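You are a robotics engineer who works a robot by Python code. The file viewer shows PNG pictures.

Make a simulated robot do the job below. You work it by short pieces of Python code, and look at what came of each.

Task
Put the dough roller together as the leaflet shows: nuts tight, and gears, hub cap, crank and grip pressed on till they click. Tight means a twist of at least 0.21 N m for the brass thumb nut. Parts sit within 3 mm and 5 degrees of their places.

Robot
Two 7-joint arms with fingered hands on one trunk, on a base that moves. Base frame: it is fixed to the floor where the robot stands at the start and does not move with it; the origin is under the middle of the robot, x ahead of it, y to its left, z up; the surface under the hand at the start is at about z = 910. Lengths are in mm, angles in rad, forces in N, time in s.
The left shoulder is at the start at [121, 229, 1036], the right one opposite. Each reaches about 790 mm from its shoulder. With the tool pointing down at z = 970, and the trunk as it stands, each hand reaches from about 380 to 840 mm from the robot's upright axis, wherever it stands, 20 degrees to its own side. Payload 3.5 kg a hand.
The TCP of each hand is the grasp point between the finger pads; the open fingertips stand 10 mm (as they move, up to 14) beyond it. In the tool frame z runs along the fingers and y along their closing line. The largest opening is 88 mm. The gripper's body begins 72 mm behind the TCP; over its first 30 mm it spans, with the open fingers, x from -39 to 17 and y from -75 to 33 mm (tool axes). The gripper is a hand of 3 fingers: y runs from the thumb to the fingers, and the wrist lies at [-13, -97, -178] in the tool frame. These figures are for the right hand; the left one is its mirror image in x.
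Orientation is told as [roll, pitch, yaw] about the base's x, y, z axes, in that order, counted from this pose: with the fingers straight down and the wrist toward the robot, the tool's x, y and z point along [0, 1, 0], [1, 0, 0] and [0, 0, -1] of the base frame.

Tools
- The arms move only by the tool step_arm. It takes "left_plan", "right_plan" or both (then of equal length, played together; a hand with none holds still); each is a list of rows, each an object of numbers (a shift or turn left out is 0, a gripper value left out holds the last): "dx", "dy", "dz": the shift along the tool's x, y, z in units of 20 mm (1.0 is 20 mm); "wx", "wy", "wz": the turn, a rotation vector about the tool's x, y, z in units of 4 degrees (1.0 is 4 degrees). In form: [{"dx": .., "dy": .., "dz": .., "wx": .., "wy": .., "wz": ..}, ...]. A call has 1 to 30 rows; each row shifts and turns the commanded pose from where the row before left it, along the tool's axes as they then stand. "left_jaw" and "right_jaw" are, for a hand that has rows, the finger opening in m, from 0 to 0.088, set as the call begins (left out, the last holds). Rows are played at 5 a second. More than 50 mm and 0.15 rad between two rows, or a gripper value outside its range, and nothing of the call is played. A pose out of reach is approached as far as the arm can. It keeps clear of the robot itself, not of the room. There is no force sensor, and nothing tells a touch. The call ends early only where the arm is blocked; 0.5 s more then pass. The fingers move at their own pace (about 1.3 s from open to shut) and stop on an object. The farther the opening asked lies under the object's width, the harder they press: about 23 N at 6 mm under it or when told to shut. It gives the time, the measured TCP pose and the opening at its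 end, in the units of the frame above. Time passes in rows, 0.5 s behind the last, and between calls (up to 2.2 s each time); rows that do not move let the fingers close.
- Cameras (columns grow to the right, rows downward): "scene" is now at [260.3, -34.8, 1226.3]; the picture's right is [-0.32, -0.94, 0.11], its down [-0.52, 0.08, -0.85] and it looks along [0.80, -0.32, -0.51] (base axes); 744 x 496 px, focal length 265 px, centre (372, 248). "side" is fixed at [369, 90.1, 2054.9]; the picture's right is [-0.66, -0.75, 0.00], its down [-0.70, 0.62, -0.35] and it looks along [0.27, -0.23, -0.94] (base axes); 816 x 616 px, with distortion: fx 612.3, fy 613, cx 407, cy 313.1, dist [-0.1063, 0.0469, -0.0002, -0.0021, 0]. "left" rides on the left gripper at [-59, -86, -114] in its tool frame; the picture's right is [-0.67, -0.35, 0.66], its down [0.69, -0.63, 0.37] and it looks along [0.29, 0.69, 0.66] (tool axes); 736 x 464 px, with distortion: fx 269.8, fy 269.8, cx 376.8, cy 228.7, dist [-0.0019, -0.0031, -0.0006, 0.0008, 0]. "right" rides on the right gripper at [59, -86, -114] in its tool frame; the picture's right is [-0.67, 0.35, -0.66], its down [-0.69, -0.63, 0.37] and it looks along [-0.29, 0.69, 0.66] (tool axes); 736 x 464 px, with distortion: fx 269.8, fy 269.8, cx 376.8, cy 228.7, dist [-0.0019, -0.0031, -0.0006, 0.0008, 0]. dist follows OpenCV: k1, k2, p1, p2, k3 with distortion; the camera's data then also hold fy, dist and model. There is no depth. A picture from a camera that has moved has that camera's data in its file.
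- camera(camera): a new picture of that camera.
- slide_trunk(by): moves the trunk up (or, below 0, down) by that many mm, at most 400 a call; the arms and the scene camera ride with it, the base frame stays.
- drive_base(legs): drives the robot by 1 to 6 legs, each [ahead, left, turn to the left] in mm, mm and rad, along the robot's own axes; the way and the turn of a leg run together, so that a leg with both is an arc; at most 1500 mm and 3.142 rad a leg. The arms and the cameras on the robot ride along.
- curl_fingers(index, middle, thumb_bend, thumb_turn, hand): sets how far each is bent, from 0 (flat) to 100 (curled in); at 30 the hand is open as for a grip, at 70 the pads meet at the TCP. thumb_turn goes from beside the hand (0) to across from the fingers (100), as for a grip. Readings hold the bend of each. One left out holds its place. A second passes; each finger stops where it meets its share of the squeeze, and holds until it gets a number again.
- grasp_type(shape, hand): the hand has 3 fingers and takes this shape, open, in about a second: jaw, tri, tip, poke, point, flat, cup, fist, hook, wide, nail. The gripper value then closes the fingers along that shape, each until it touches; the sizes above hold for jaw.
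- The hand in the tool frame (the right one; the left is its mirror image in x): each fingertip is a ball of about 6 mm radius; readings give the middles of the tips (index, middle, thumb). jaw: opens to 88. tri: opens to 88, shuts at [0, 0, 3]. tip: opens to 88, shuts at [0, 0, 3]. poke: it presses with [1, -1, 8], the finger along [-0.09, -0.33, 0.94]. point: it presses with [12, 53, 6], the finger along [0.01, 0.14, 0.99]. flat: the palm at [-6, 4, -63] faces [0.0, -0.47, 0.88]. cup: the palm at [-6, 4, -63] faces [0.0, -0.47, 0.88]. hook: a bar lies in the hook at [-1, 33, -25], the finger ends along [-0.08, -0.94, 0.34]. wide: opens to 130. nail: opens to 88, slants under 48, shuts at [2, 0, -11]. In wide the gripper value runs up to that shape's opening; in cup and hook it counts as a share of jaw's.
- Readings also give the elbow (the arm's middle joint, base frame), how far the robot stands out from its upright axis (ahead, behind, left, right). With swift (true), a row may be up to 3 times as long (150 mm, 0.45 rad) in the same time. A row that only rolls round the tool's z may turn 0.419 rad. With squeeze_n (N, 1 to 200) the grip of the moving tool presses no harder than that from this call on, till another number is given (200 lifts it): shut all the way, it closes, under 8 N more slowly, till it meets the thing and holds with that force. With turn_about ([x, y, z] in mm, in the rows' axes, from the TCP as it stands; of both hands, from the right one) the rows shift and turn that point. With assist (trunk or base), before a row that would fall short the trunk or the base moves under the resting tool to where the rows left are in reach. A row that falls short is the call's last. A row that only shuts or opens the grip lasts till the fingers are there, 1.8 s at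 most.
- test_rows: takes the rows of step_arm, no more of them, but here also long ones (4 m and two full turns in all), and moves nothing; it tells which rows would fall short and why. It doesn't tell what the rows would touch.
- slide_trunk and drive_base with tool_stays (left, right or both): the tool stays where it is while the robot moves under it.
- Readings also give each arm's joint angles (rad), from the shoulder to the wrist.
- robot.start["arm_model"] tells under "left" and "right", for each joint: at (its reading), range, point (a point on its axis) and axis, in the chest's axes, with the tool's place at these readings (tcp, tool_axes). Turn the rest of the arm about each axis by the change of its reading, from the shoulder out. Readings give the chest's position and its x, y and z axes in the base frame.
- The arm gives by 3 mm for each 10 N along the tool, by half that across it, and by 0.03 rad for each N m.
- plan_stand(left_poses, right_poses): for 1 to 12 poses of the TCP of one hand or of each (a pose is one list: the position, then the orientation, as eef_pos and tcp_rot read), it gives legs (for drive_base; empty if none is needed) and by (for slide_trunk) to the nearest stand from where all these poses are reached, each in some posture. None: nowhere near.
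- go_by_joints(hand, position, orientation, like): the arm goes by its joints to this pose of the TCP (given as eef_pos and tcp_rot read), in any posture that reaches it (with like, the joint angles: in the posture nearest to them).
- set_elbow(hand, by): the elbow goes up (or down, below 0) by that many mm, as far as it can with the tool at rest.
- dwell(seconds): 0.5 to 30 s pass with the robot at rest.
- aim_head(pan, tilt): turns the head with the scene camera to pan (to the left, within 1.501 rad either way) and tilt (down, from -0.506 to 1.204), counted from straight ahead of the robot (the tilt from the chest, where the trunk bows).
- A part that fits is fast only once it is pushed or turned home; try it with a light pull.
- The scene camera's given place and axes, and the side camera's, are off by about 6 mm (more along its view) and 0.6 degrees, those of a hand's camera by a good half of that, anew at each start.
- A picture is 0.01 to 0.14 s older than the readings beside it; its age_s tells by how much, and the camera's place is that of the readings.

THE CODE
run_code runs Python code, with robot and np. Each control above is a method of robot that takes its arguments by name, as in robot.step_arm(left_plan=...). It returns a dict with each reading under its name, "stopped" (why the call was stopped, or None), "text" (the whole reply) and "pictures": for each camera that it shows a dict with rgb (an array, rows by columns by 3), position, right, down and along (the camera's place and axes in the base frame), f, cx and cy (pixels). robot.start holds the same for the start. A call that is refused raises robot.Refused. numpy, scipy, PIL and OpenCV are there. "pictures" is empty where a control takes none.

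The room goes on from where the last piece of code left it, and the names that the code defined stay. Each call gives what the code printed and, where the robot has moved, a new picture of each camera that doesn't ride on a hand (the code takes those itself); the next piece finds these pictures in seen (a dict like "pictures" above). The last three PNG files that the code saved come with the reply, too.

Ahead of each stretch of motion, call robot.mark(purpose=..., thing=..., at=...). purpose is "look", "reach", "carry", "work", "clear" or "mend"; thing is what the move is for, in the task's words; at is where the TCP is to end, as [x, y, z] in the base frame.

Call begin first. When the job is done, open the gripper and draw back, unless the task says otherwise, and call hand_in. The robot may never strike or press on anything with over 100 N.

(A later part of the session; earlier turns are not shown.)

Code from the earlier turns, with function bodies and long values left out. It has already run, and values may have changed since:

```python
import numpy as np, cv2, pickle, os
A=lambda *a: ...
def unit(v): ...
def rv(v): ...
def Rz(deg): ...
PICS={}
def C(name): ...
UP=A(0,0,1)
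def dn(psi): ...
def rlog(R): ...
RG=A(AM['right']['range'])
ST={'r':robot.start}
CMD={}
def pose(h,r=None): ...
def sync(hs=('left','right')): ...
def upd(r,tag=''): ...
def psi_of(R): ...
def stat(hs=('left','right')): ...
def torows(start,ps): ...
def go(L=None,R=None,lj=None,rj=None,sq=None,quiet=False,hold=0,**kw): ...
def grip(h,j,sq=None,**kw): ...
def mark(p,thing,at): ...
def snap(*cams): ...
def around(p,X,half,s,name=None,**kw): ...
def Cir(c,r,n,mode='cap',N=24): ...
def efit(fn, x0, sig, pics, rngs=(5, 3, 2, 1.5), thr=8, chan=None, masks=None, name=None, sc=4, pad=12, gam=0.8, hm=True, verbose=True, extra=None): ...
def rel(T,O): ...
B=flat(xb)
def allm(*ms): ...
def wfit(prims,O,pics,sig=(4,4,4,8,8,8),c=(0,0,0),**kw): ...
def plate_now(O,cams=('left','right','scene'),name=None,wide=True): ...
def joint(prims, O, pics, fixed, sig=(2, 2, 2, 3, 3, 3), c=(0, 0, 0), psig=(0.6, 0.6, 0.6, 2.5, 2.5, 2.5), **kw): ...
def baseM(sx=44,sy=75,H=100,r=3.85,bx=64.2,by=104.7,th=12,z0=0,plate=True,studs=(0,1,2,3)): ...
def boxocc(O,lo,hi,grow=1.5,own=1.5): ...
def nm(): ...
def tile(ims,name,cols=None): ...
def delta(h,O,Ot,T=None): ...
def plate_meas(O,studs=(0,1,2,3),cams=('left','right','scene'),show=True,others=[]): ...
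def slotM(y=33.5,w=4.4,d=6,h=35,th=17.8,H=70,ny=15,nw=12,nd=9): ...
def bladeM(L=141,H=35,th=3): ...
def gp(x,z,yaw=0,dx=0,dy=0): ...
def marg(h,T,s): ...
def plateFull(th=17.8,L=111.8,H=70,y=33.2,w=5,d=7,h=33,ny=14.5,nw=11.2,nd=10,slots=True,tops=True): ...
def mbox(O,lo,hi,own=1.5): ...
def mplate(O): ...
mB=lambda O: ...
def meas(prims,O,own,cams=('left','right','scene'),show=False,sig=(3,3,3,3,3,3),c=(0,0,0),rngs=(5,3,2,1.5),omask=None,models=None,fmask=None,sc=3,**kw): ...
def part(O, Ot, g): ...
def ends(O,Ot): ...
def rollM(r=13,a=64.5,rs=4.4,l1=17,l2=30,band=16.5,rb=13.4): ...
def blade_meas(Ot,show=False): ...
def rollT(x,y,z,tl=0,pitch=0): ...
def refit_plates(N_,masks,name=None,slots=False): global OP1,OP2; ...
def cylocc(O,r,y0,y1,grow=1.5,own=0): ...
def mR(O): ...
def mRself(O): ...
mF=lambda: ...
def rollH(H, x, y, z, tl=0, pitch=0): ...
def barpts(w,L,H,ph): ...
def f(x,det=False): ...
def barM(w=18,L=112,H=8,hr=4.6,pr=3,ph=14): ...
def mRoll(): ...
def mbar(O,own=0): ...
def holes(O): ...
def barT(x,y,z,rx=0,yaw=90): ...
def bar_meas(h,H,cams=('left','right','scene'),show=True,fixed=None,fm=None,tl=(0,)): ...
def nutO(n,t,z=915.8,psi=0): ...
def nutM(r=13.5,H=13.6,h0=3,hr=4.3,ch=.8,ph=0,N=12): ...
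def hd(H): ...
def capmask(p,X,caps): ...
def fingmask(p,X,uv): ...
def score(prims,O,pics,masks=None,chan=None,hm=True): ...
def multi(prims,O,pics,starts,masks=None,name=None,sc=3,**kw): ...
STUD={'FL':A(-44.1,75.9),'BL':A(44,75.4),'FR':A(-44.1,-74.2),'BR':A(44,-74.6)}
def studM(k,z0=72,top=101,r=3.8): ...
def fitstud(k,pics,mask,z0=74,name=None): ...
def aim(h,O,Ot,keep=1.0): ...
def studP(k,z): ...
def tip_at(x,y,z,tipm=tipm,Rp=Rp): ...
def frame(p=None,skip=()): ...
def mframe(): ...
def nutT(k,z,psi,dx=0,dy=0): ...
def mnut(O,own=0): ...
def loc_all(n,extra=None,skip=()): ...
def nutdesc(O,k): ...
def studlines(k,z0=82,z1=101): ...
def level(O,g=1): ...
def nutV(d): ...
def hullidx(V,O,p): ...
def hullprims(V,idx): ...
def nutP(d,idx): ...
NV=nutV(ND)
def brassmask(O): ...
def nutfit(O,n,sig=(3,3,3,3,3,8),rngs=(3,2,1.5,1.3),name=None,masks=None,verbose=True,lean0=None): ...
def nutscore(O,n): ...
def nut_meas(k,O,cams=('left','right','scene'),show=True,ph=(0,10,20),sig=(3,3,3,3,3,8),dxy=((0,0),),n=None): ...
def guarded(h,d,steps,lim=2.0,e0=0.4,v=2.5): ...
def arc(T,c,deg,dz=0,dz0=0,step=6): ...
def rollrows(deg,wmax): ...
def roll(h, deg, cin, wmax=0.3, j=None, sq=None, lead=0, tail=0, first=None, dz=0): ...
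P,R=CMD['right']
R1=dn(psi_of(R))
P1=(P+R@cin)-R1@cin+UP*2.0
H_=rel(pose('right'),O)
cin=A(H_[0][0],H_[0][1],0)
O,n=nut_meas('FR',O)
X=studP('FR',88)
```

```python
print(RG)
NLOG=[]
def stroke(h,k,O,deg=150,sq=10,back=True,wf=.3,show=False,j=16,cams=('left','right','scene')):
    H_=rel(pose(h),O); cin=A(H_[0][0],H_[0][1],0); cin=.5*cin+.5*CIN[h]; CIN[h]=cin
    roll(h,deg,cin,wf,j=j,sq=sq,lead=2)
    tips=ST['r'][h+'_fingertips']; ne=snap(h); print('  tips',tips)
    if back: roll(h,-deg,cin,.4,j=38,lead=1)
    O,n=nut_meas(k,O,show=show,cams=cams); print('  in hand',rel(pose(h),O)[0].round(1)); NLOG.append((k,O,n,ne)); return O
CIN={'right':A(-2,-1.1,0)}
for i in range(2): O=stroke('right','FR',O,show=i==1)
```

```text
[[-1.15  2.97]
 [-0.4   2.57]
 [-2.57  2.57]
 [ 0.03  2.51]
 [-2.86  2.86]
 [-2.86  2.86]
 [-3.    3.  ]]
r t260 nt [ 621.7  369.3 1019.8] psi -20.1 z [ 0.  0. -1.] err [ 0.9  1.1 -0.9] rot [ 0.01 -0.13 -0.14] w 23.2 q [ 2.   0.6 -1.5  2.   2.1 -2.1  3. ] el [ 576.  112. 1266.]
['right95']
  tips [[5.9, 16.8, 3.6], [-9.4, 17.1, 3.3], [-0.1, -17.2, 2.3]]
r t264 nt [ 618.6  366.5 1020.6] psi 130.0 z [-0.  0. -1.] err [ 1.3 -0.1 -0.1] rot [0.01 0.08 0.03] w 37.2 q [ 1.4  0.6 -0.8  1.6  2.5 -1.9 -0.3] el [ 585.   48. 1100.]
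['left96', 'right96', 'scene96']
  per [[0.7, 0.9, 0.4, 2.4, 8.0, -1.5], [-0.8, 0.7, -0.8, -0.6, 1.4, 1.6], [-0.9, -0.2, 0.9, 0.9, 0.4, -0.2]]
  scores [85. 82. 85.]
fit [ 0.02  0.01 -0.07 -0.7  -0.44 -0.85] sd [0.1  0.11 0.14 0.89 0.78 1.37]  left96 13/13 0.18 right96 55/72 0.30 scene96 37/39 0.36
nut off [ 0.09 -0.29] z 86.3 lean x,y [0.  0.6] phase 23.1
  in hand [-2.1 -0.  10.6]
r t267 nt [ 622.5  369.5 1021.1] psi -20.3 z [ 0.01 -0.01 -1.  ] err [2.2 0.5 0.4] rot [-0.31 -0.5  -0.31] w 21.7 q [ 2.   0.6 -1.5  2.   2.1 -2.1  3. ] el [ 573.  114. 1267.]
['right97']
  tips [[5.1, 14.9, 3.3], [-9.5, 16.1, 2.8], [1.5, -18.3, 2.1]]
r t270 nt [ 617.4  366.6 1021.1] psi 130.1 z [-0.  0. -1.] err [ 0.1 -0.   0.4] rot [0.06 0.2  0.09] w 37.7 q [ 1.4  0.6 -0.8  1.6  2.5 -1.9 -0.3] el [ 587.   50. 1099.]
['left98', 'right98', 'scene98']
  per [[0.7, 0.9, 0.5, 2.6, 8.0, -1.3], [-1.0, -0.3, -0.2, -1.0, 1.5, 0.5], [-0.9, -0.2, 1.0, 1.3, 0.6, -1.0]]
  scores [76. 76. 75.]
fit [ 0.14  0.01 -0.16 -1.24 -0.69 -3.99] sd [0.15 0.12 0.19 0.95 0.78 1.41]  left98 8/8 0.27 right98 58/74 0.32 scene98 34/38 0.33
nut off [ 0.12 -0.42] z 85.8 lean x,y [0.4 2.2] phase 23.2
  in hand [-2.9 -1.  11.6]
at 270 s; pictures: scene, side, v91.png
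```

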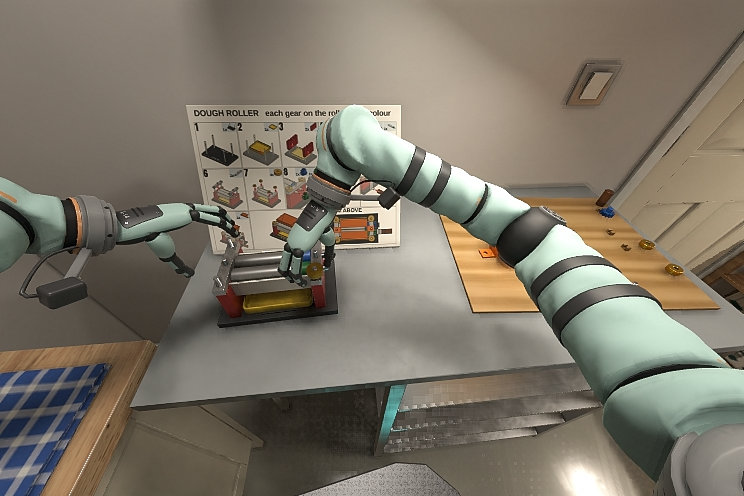

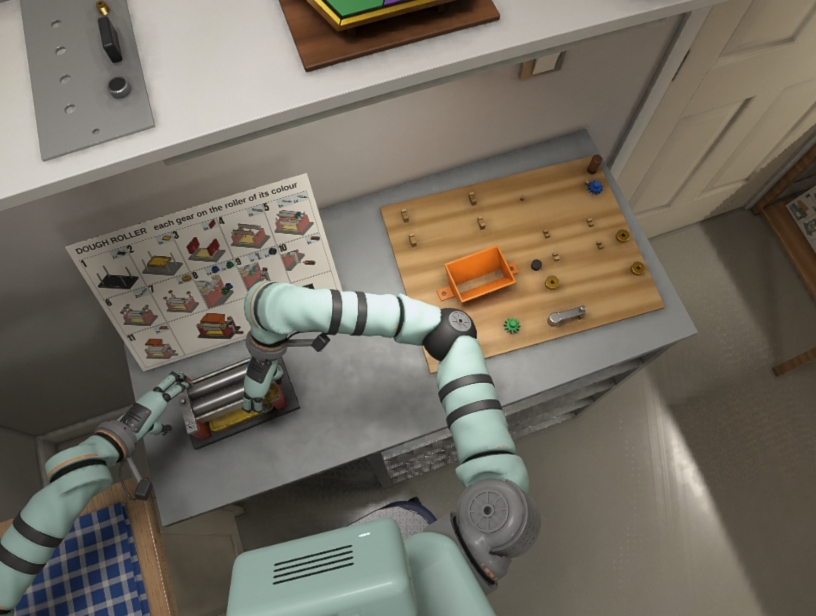

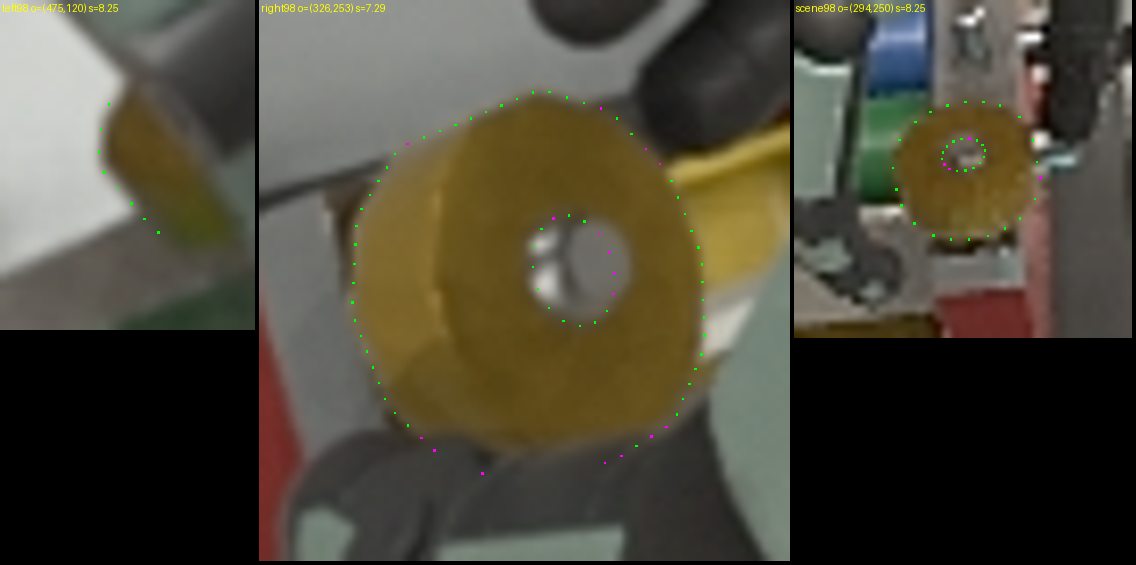

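```python
def nutz(O,n,k,name=None,verbose=False):
    # nut upright on its stud: height, phase; each picture may shift a little
    ps=[C(q) for q in n]; ix={q:i for i,q in enumerate(n)}; c0=studP(k,0); z0=(O[0]-B[0])[2]; a0=np.degrees(np.arctan2(O[1][1,0],O[1][0,0]))
    best=None
    for da in(-10,0,10):
        x=np.r_[z0,a0+da,np.zeros(2)]
        for rng in(2.5,1.5,1.2):
            f=lambda x:(c0+UP*x[0]+A(x[2],x[3],0),Rz(x[1])); Oc=f(x); IDX={q:hullidx(NV,Oc,C(q)) for q in n}
            x=efit(lambda y,p:[(hullprims(NV,IDX[p['name']]),*f(y))],x,[3,10,.5,.5],n,rngs=(rng,),thr=4,hm=False,masks=brassmask(Oc),verbose=False)
        s=sum(score(hullprims(NV,hullidx(NV,f(x),C(q))),f(x),[q],brassmask(f(x)),hm=False) for q in n)
        if best is None or s>best[0]: best=(s,x)
    x=best[1]; return f(x)
def stroke(h,k,O,deg=150,sq=10,back=True,wf=.3,j=16,cams=('left','right','scene')):
    H_=rel(pose(h),O); cin=A(H_[0][0],H_[0][1],0); cin=.3*cin+.7*CIN[h]; CIN[h]=cin
    roll(h,deg,cin,wf,j=j,sq=sq,lead=2)
    tips=ST['r'][h+'_fingertips']; ne=snap(h); print('  tips',tips)
    if back: roll(h,-deg,cin,.4,j=38,lead=1)
    n=snap(*cams); loc_all(n,mnut(O)); O=nutz((O[0]-UP*.5,O[1]),n,k); print('  ',nutdesc(O,k),'in hand',rel(pose(h),O)[0].round(1)); NLOG.append((k,O,n,ne)); return O
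for q in (['left92','right92','scene92'],['left94','right94','scene94'],NLOG[0][2],NLOG[1][2]): print(nutdesc(nutz(O,q,'FR'),'FR'))
O=nutz(O,NLOG[1][2],'FR')
for i in range(4):
    z0=O[0][2]; O=stroke('right','FR',O)
    if z0-O[0][2]<.15: break
```

```text
nut off [ 0.1 -0.2] z 87.2 lean x,y [0. 0.] phase 25.5
nut off [-0.02 -0.19] z 86.8 lean x,y [0. 0.] phase 26.4
nut off [ 0.08 -0.17] z 86.2 lean x,y [0. 0.] phase 24.2
nut off [-0.01 -0.08] z 85.7 lean x,y [0. 0.] phase 29.2
r t274 nt [ 622.2  370.3 1021.8] psi -20.2 z [ 0.  0. -1.] err [1.5 0.8 1.1] rot [ 0.23 -0.21 -0.2 ] w 20.7 q [ 2.   0.6 -1.5  2.   2.1 -2.1  3. ] el [ 573.  112. 1266.]
['right99']
  tips [[5.3, 14.9, 3.1], [-9.0, 15.8, 3.9], [-0.1, -17.7, 3.3]]
r t277 nt [ 618.8  366.3 1021.1] psi 129.9 z [ 0.  0. -1.] err [ 1.5 -0.2  0.4] rot [ 0.16 -0.01 -0.08] w 37.7 q [ 1.4  0.6 -0.8  1.6  2.5 -1.9 -0.3] el [ 583.   51. 1100.]
['left100', 'right100', 'scene100']
  per [[0.6, 0.8, 0.5, 2.8, 7.8, -1.7], [-0.6, 1.1, -0.9, 0.1, 2.3, 0.5], [-0.5, -0.2, 1.0, 0.8, 1.2, 0.0]]
   nut off [-0.03 -0.21] z 85.1 lean x,y [0. 0.] phase 24.4 in hand [-2.   0.3 12.3]
r t281 nt [ 620.4  369.4 1020.5] psi -20.0 z [ 0.01  0.   -1.  ] err [ 0.2 -0.2 -0.2] rot [ 0.15 -0.42 -0.02] w 22.2 q [ 2.   0.6 -1.5  2.   2.1 -2.1  3. ] el [ 571.  114. 1268.]
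['right101']
  tips [[4.7, 16.4, 3.2], [-10.1, 16.9, 3.6], [0.4, -16.8, 2.9]]
r t284 nt [ 617.2  366.4 1020.9] psi 130.0 z [ 0.  0. -1.] err [-0.1 -0.2  0.2] rot [ 0.11 -0.13 -0.02] w 37.3 q [ 1.4  0.6 -0.8  1.6  2.5 -1.9 -0.3] el [ 584.   51. 1101.]
['left102', 'right102', 'scene102']
  per [[0.8, 0.9, 0.5, 2.6, 8.3, -1.9], [-0.7, -0.2, -1.0, -1.9, 1.3, 0.6], [-0.6, -0.3, 1.0, 0.4, 0.8, 0.2]]
   nut off [-0.21 -0.12] z 84.7 lean x,y [0. 0.] phase 0.6 in hand [-3.1 -0.5 12.5]
r t287 nt [ 622.6  370.3 1021. ] psi -20.2 z [ 0.  0. -1.] err [2.  0.3 0.3] rot [ 0.03 -0.07 -0.2 ] w 20.0 q [ 2.   0.6 -1.5  1.9  2.1 -2.1  3. ] el [ 572.  115. 1265.]
['right103']
  tips [[4.9, 14.5, 3.2], [-9.1, 15.8, 3.8], [-0.1, -17.6, 1.7]]
r t291 nt [ 618.3  366.3 1021.6] psi 129.9 z [-0.  0. -1.] err [ 0.9 -0.2  0.9] rot [ 0.14  0.19 -0.14] w 37.4 q [ 1.4  0.6 -0.8  1.6  2.5 -1.9 -0.3] el [ 584.   49. 1102.]
['left104', 'right104', 'scene104']
  per [[0.5, 0.9, 0.5, 2.4, 7.7, -1.9], [-1.0, 0.0, -0.5, -1.5, 1.6, 1.9], [-0.5, -0.2, 1.0, 1.0, 1.1, -0.5]]
   nut off [-0.1  -0.08] z 84.1 lean x,y [0. 0.] phase 2.0 in hand [-2.5  0.1 13.8]
r t294 nt [ 623.   369.6 1020.7] psi -20.2 z [ 0.01 -0.   -1.  ] err [ 2.6 -0.6 -0. ] rot [-0.19 -0.36 -0.2 ] w 19.1 q [ 2.   0.6 -1.5  1.9  2.1 -2.1  3. ] el [ 575.  115. 1269.]
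['right105']
  tips [[6.0, 14.2, 3.1], [-9.6, 16.1, 3.6], [0.8, -17.9, 3.8]]
r t297 nt [ 619.5  367.3 1020.7] psi 129.8 z [-0.  0. -1.] err [ 2.2  0.7 -0. ] rot [ 0.13  0.11 -0.2 ] w 36.9 q [ 1.4  0.6 -0.8  1.6  2.5 -1.9 -0.3] el [ 585.   46. 1104.]
['left106', 'right106', 'scene106']
  per [[0.6, 0.9, 0.5, 2.1, 7.9, -1.3], [-0.9, 0.2, -0.5, -1.8, 2.0, 0.4], [-0.8, -0.2, 1.2, 0.8, 1.0, -0.5]]
   nut off [-0.12  0.15] z 83.4 lean x,y [0. 0.] phase 3.5 in hand [-1.   0.4 13.6]
at 297 s; pictures: scene, side
```

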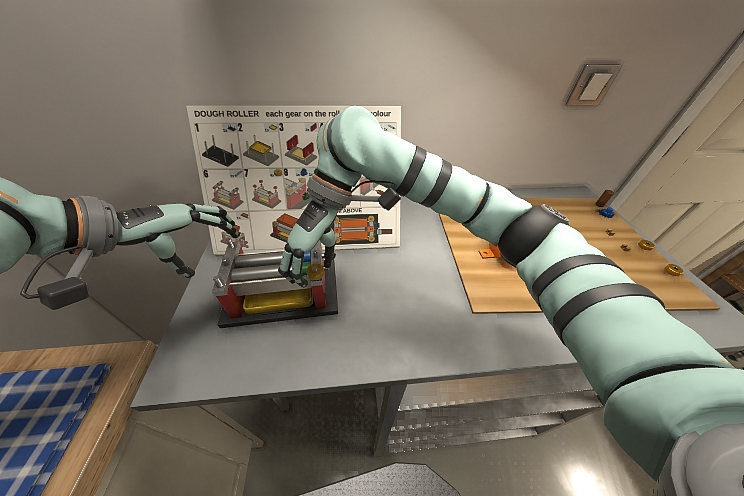

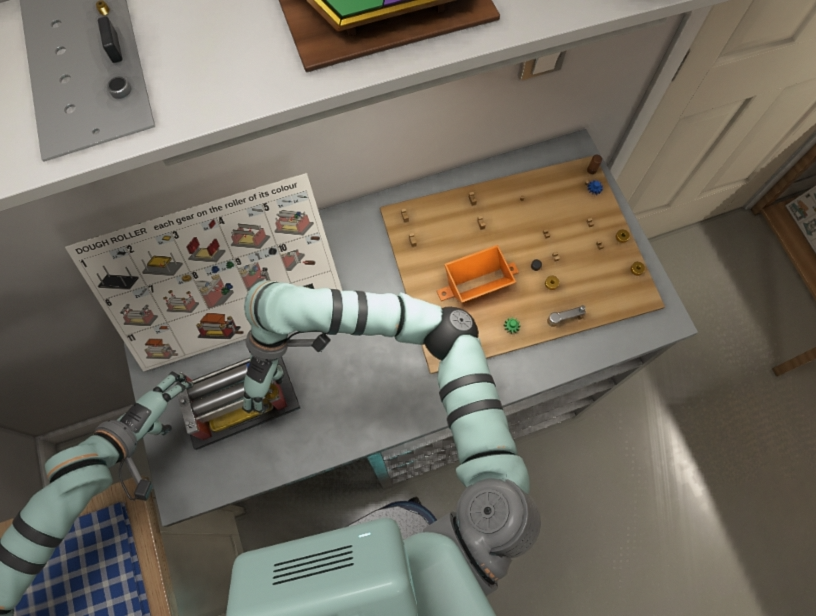

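```python
def stroke(h,k,O,deg=150,sq=10,back=True,wf=.3,j=16,cams=('left','right','scene'),dz=0,jo=38):
    H_=rel(pose(h),O); cin=A(H_[0][0],H_[0][1],0); cin=.3*cin+.7*CIN[h]; CIN[h]=cin
    roll(h,deg,cin,wf,j=j,sq=sq,lead=1,first=(CMD[h][0]+UP*dz,CMD[h][1]))
    tips=ST['r'][h+'_fingertips']; ne=snap(h); print('  tips',tips)
    if back: roll(h,-deg,cin,.4,j=jo,lead=1)
    n=snap(*cams); loc_all(n,mnut(O)); O=nutz((O[0]-UP*.4,O[1]),n,k); print('  ',nutdesc(O,k),'in hand',rel(pose(h),O)[0].round(1)); NLOG.append((k,O,n,ne)); return O
for i in range(3):
    z0=O[0][2]; O=stroke('right','FR',O,dz=-1.2 if i==0 else 0)
    if z0-O[0][2]<.25: break
X=studP('FR',88)
tile([around(C(NLOG[-2][3][0]),X,(55,50),6.5,grid=0,gam=.7),around(C(NLOG[-1][3][0]),X,(55,50),6.5,grid=0,gam=.7),around(C(NLOG[-1][2][1]),X,(55,50),6.5,grid=0,gam=.7),around(C(NLOG[-1][2][2]),X,(25,25),13,grid=0,gam=.7)],nm(),2)
```

```text
r t300 nt [ 622.1  370.  1020.2] psi -20.4 z [ 0.01 -0.   -1.  ] err [2.5 0.3 0.7] rot [-0.12 -0.5  -0.37] w 21.5 q [ 2.   0.6 -1.5  2.   2.1 -2.1  3. ] el [ 573.  117. 1267.]
['right107']
  tips [[5.4, 14.2, 3.2], [-10.0, 17.5, 2.3], [0.5, -17.6, 2.1]]
r t303 nt [ 617.   366.5 1020.8] psi 129.6 z [-0.  0. -1.] err [-0.3 -0.1  1.3] rot [ 0.06  0.2  -0.37] w 37.1 q [ 1.4  0.6 -0.8  1.6  2.5 -1.9 -0.3] el [ 582.   47. 1102.]
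['left108', 'right108', 'scene108']
  per [[0.7, 0.8, 0.6, 2.9, 8.2, -1.1], [-1.6, 0.1, -0.3, -2.8, 2.7, 2.2], [-0.8, -0.2, 1.1, 0.9, 0.9, -0.3]]
   nut off [-0.07 -0.03] z 83.4 lean x,y [0. 0.] phase 12.7 in hand [-3.4 -0.8 13.7]
right105 origin (302, 244) s 6.5
right107 origin (305, 242) s 6.5
right108 origin (304, 242) s 6.5
scene108 origin (290, 247) s 13
at 303 s; pictures: scene, side, v92.png
```

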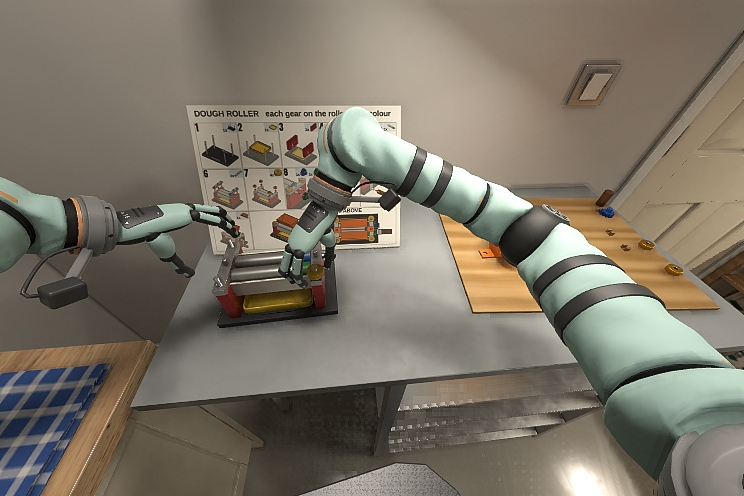

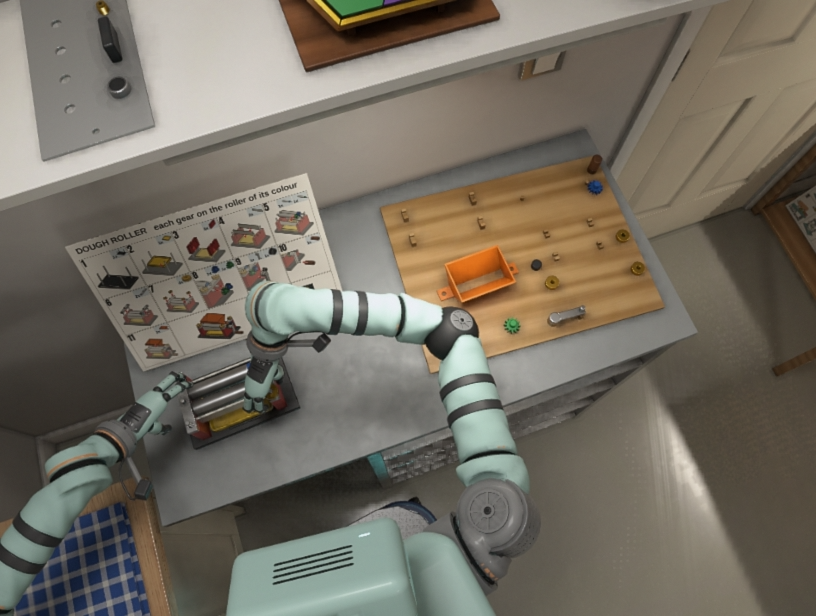

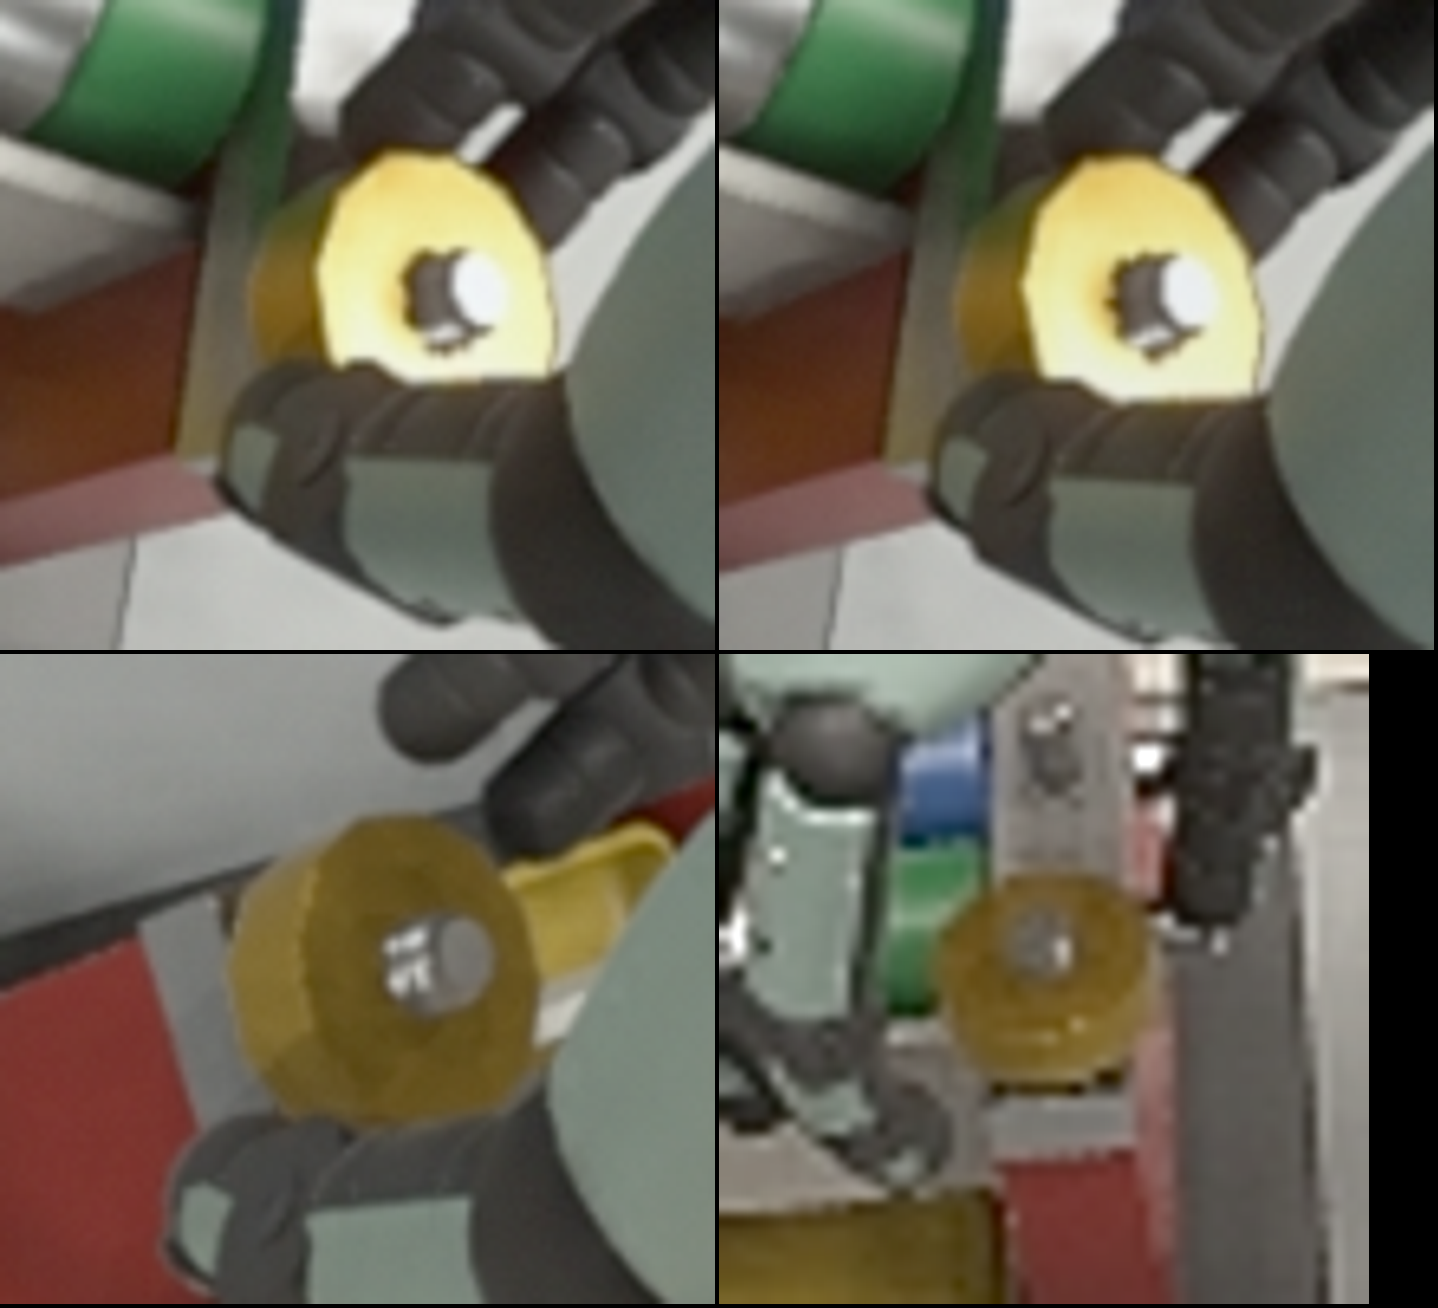

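```python
def nutvis(O):
    def m(p,X,uv):
        L=(X-O[0])@O[1]; stud=np.hypot(L[:,0],L[:,1])<7
        return stud|(brassmask(O)(p,X,uv)&fingmask(p,X,uv))
    return m
def protr(k,O,pic,name=None,top=102):
    p=C(pic); c0=studP(k,0); z0=(O[0]-B[0])[2]; a0=np.degrees(np.arctan2(O[1][1,0],O[1][0,0])); d=unit(O[0]-p['position']); e1=unit(np.cross(d,UP)); e2=np.cross(d,e1)
    f=lambda x:(c0+UP*z0+e1*x[0]+e2*x[1],Rz(x[2])); best=None
    for da in(-10,0,10):
        x=A(0,0,a0+da,top-z0,3.1)
        for rng in(3,2,1.5,1.2):
            Oc=f(x); idx=hullidx(NV,Oc,p)
            fn=lambda y,p:[(hullprims(NV,idx)+[Cir((0,0,y[3]),y[4],(0,0,1),'far',30)],*f(y))]
            x=efit(fn,x,[3,3,10,2,0],[pic],rngs=(rng,),thr=4,hm=False,masks=nutvis(Oc),verbose=False)
        s=score(fn(x,p)[0][0],f(x),[pic],nutvis(f(x)),hm=False)
        if best is None or s>best[0]: best=(s,x,fn,idx)
    s,x,fn,idx=best
    if name: efit(fn,x,[3,3,10,2,0],[pic],rngs=(1.2,),thr=4,hm=False,masks=nutvis(f(x)),verbose=False,name=name)
    return round(x[3]-13.1,2),round((x[2]+21.4)%30,1),round(s)
for k,o,n_,ne in NLOG: print(round((o[0]-B[0])[2],1),ne[0],protr(k,o,ne[0],nm() if ne is NLOG[-1][3] else None),n_[1],protr(k,o,n_[1],nm() if ne is NLOG[-1][3] else None))
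```

```text
86.3 right95 (np.float64(2.49), np.float64(26.0), 33) right96 (np.float64(2.2), np.float64(26.7), 46)
85.8 right97 (np.float64(2.97), np.float64(24.0), 30) right98 (np.float64(2.69), np.float64(26.5), 42)
85.1 right99 (np.float64(3.57), np.float64(24.9), 30) right100 (np.float64(3.1), np.float64(27.5), 43)
84.7 right101 (np.float64(4.02), np.float64(24.2), 31) right102 (np.float64(3.49), np.float64(28.3), 38)
84.1 right103 (np.float64(4.73), np.float64(29.4), 31) right104 (np.float64(4.32), np.float64(26.9), 38)
83.4 right105 (np.float64(5.05), np.float64(5.9), 32) right106 (np.float64(4.68), np.float64(1.3), 40)
83.4 right107 (np.float64(5.55), np.float64(9.3), 34) right108 (np.float64(4.72), np.float64(4.8), 35)
at 303 s; pictures: v93.png, v94.png
```

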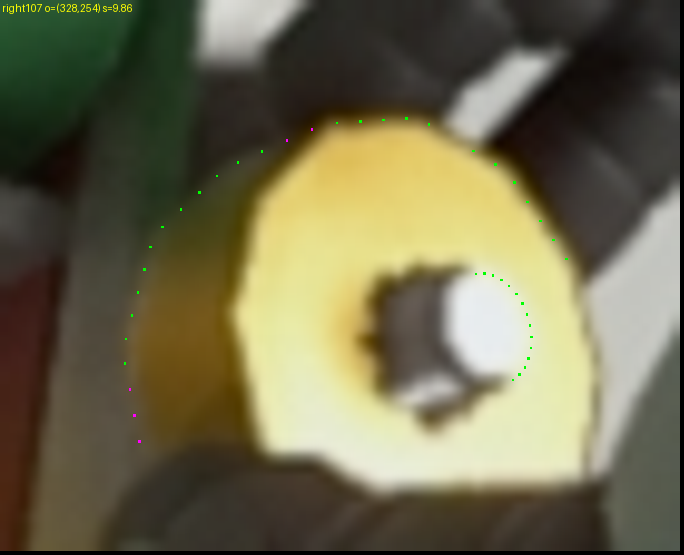

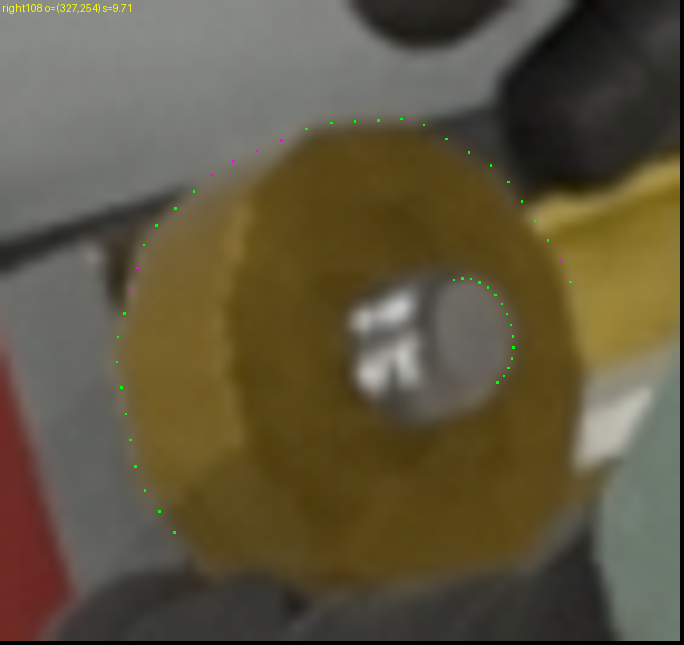

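```python
for i in range(2):
    O=stroke('right','FR',O); k,o,n_,ne=NLOG[-1]; print('  protr',protr(k,o,ne[0]),protr(k,o,n_[1]))
X=studP('FR',88)
tile([around(C(NLOG[i][3][0]),X,(45,45),6,grid=0,gam=.7) for i in(-3,-2,-1)]+[around(C(NLOG[i][2][1]),X,(45,45),6,grid=0,gam=.7) for i in(-3,-2,-1)],nm(),3)
```

```text
r t307 nt [ 624.2  373.1 1021.6] psi -20.0 z [ 0.01  0.01 -1.  ] err [3.8 3.  2.1] rot [ 0.33 -0.61 -0.02] w 18.9 q [ 2.   0.6 -1.5  2.   2.  -2.1  3. ] el [ 577.  115. 1267.]
['right109']
  tips [[6.5, 10.1, 3.3], [-9.0, 17.2, 3.1], [0.8, -15.8, 2.1]]
r t310 nt [ 617.3  366.9 1019.6] psi 130.0 z [-0.  0. -1.] err [-0.   0.4  0.1] rot [0.17 0.07 0.03] w 37.7 q [ 1.4  0.6 -0.8  1.6  2.5 -1.9 -0.3] el [ 583.   50. 1101.]
['left110', 'right110', 'scene110']
  per [[0.5, 0.8, 0.5, 2.4, 8.1, -1.1], [-1.6, -0.3, 0.3, -0.3, 3.5, 1.2], [-0.5, -0.1, 1.0, 0.4, 0.9, 0.3]]
   nut off [0.08 0.37] z 83.4 lean x,y [0. 0.] phase 25.6 in hand [-3.2 -0.7 12.5]
  protr (np.float64(5.67), np.float64(27.8), 25) (np.float64(4.7), np.float64(26.3), 40)
r t314 nt [ 622.   379.  1019.7] psi -20.0 z [ 0.01  0.01 -1.  ] err [1.1 8.7 0.2] rot [ 0.68 -0.31 -0.02] w 16.3 q [ 2.   0.6 -1.5  2.   2.  -2.1  3. ] el [ 576.  116. 1265.]
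['right111']
  tips [[4.6, 5.9, 1.0], [-9.0, 19.7, 3.5], [0.2, -13.0, 3.1]]
r t317 nt [ 618.5  366.3 1020.9] psi 129.9 z [ 0.  0. -1.] err [ 1.2 -0.2  1.4] rot [ 0.15 -0.18 -0.14] w 39.1 q [ 1.4  0.6 -0.8  1.6  2.5 -1.9 -0.3] el [ 584.   49. 1107.]
['left112', 'right112', 'scene112']
  per [[0.7, 0.8, 0.5, 3.0, 8.3, -1.1], [-1.0, 0.4, -1.6, -2.9, 1.4, 0.9], [-0.3, -0.1, 0.8, 0.5, 1.1, 0.1]]
   nut off [-0.18  0.19] z 83.3 lean x,y [0. 0.] phase 26.6 in hand [-2.3  0.6 13.9]
  protr (np.float64(4.56), np.float64(1.7), 13) (np.float64(4.75), np.float64(26.2), 40)
right107 origin (315, 247) s 6
right109 origin (320, 249) s 6
right111 origin (326, 251) s 6
right108 origin (314, 247) s 6
right110 origin (313, 247) s 6
right112 origin (313, 246) s 6
at 317 s; pictures: scene, side, v95.png
```

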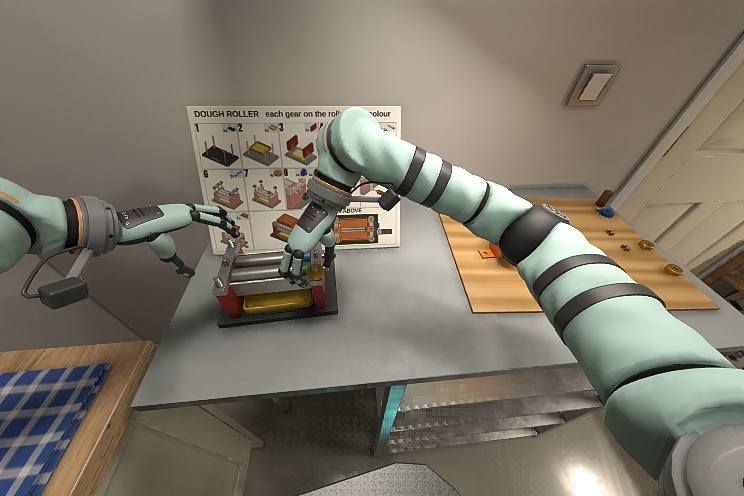

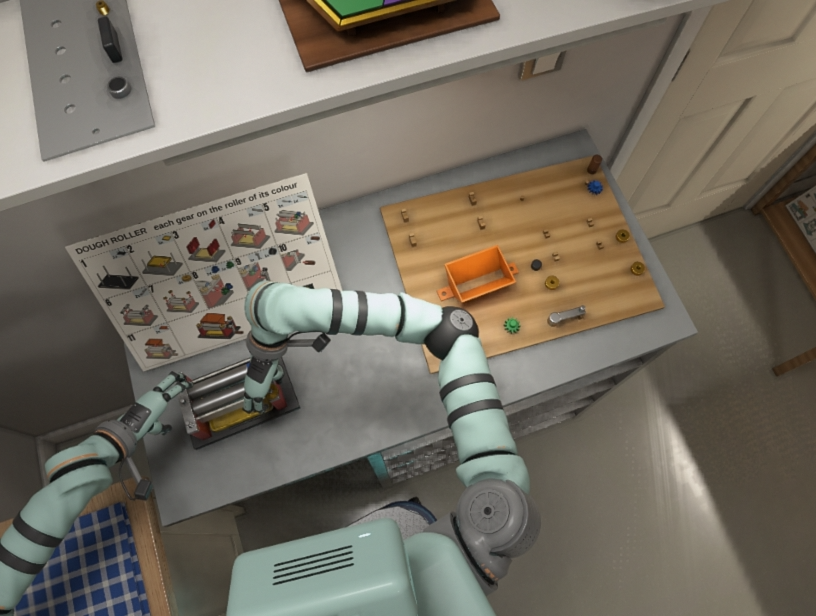

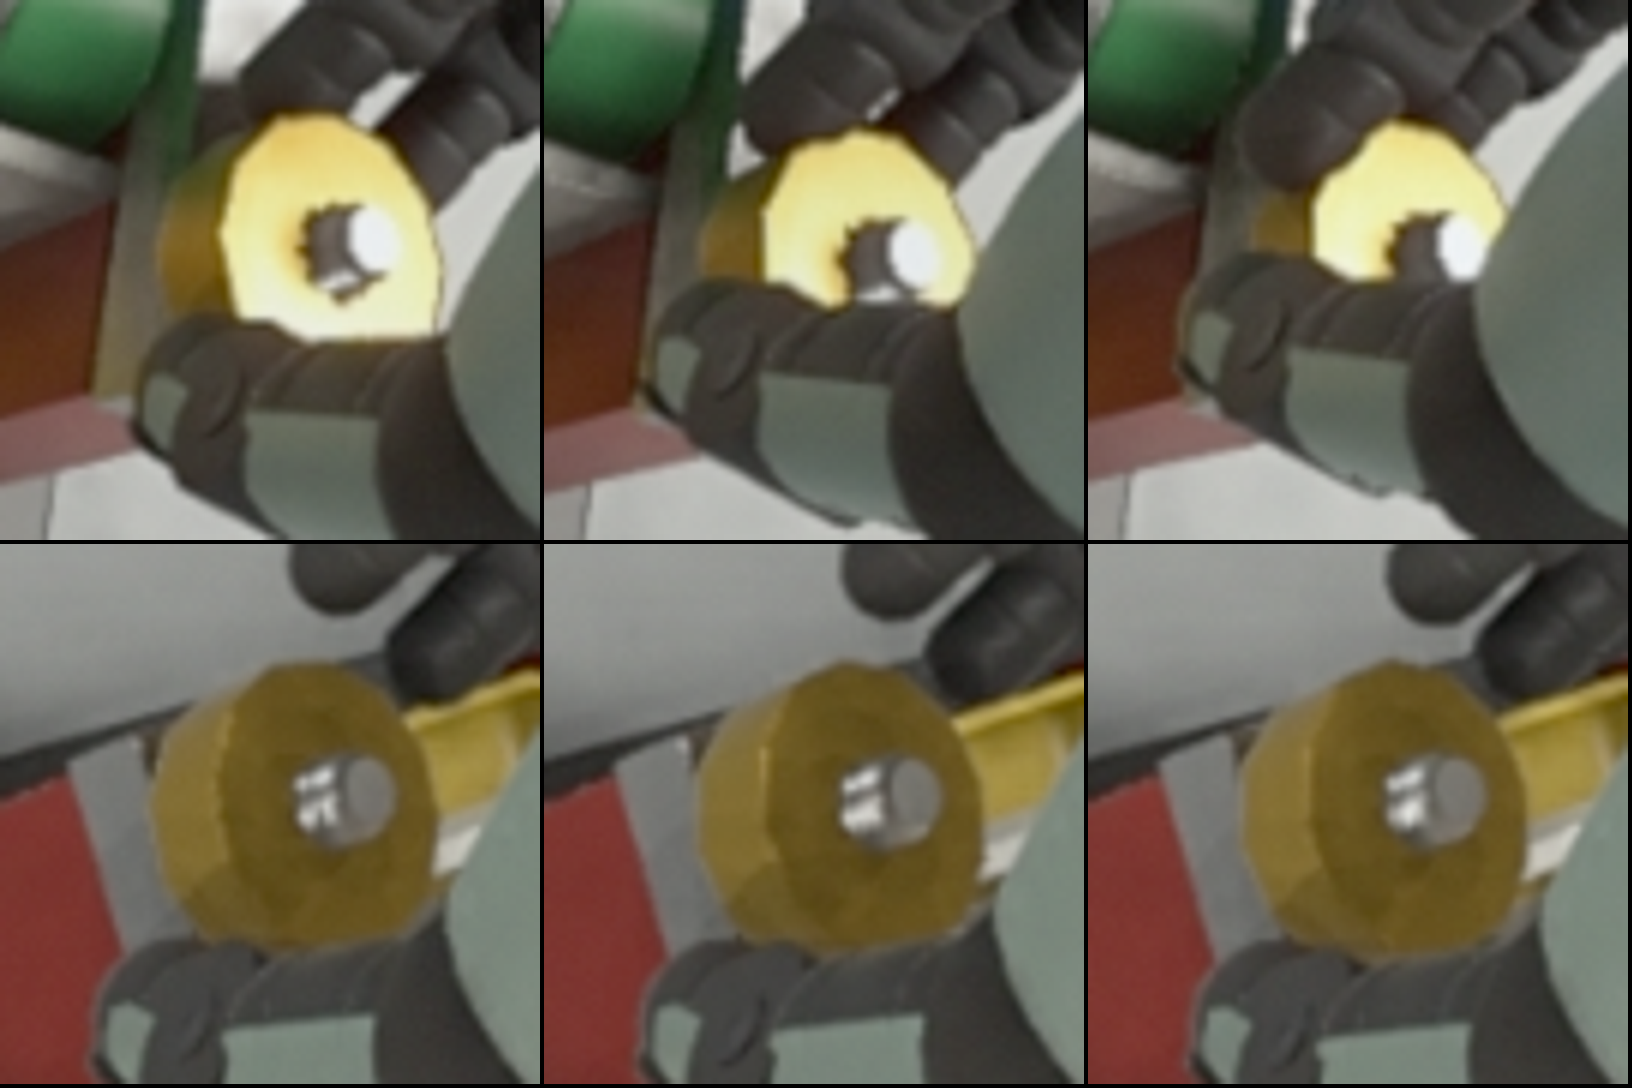

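```python
h='right'; P,R=CMD[h]
mark('work','brass thumb nut',P-UP*2)
go(R=[(P-UP*2,R)],v=2,quiet=True)
grip(h,10,sq=22,hold=3); e0=rlog(pose(h)[1]@CMD[h][1].T); print(ST['r'][h+'_fingertips'])
a=snap('right')
roll(h,40,CIN[h],.12); print(ST['r'][h+'_fingertips'])
b=snap('right')
print(protr('FR',O,a[0]),protr('FR',O,b[0]))
tile([around(C(q[0]),X,(50,45),7,grid=0,gam=.7) for q in(a,b)],nm(),2)
```

```text
r t319 nt [ 619.1  365.9 1018.1] psi 129.8 z [ 0. -0. -1.] err [ 1.8 -0.6  0.6] rot [-0.05 -0.12 -0.2 ] w 19.3 q [ 1.4  0.6 -0.8  1.6  2.5 -1.9 -0.3] el [ 583.   50. 1107.]
[[4.2, 14.3, 3.1], [-9.0, 16.0, 3.1], [-0.8, -17.8, 1.6]]
['right113']
r t321 nt [ 615.3  367.6 1018.7] psi 90.3 z [-0.  0. -1.] err [-1.7 -0.7  1.2] rot [0.23 0.06 0.27] w 15.9 q [ 1.3  0.8 -0.8  1.9  2.  -1.5  0.3] el [ 573.    3. 1103.]
[[8.0, 8.7, 2.8], [-8.1, 15.7, 3.1], [-2.5, -17.5, 2.0]]
['right114']
(np.float64(4.98), np.float64(24.3), 35) (np.float64(5.29), np.float64(16.3), 36)
right113 origin (310, 244) s 7
right114 origin (314, 247) s 7
at 321 s; pictures: scene, side, v96.png
```

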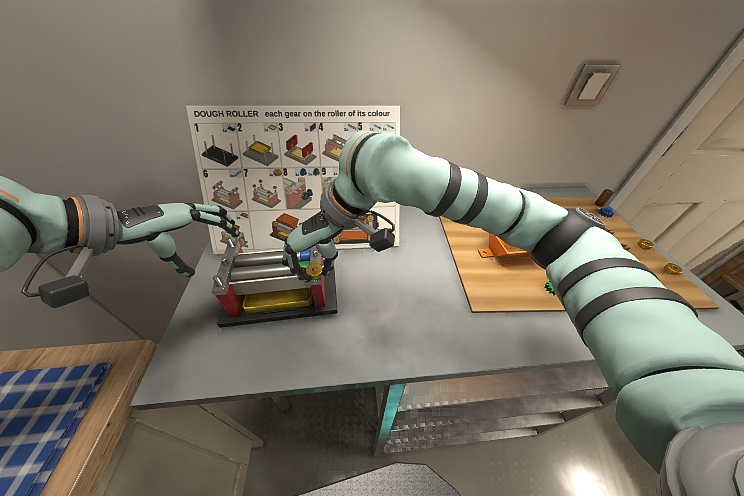

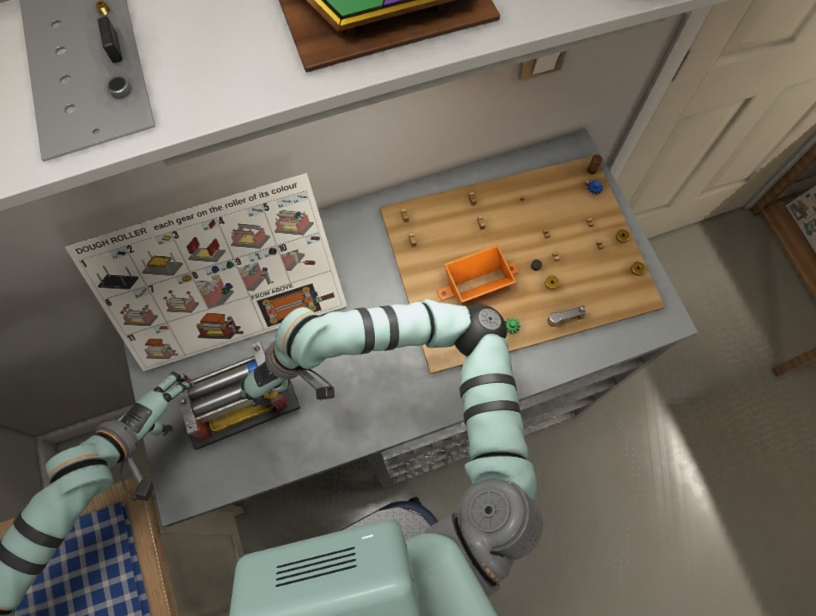

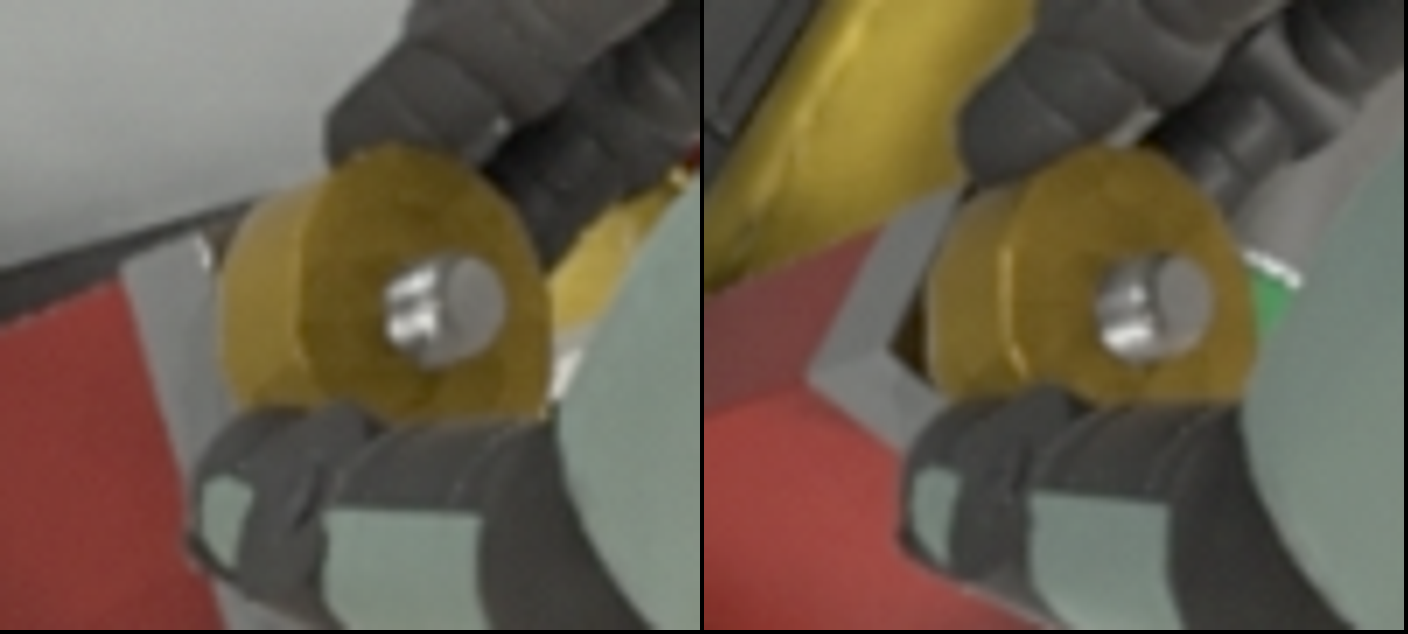

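```python
roll(h,15,CIN[h],.1); print(ST['r'][h+'_fingertips'])
c_=snap('right','left','scene'); loc_all(c_,mnut(O))
print(protr('FR',O,c_[0]))
print(np.degrees(rlog(pose(h)[1]@CMD[h][1].T)-e0))
tile([around(C(q[0]),X,(50,45),7,grid=0,gam=.7) for q in(b,c_)],nm(),2)
```

```text
r t323 nt [ 613.8  373.9 1019.6] psi 74.9 z [-0.  0. -1.] err [-3.4  4.9  2.1] rot [ 0.14  0.08 -0.08] w 10.5 q [ 1.4  0.8 -0.9  2.   1.8 -1.5  0.7] el [ 579.   -4. 1117.]
[[4.9, 5.4, 2.6], [-9.5, 13.4, 4.2], [8.8, -1.1, -2.4]]
['right115', 'left115', 'scene115']
  per [[0.2, 1.1, 0.8, 2.5, 3.5, -1.7], [-0.1, 0.7, 0.0, 2.3, 1.6, -4.0], [-0.8, -0.1, 1.3, 2.1, 1.5, -1.2]]
(np.float64(7.64), np.float64(5.4), 21)
[0.25 0.11 0.11]
right114 origin (314, 247) s 7
right115 origin (315, 258) s 7
at 323 s; pictures: scene, side, v97.png
```

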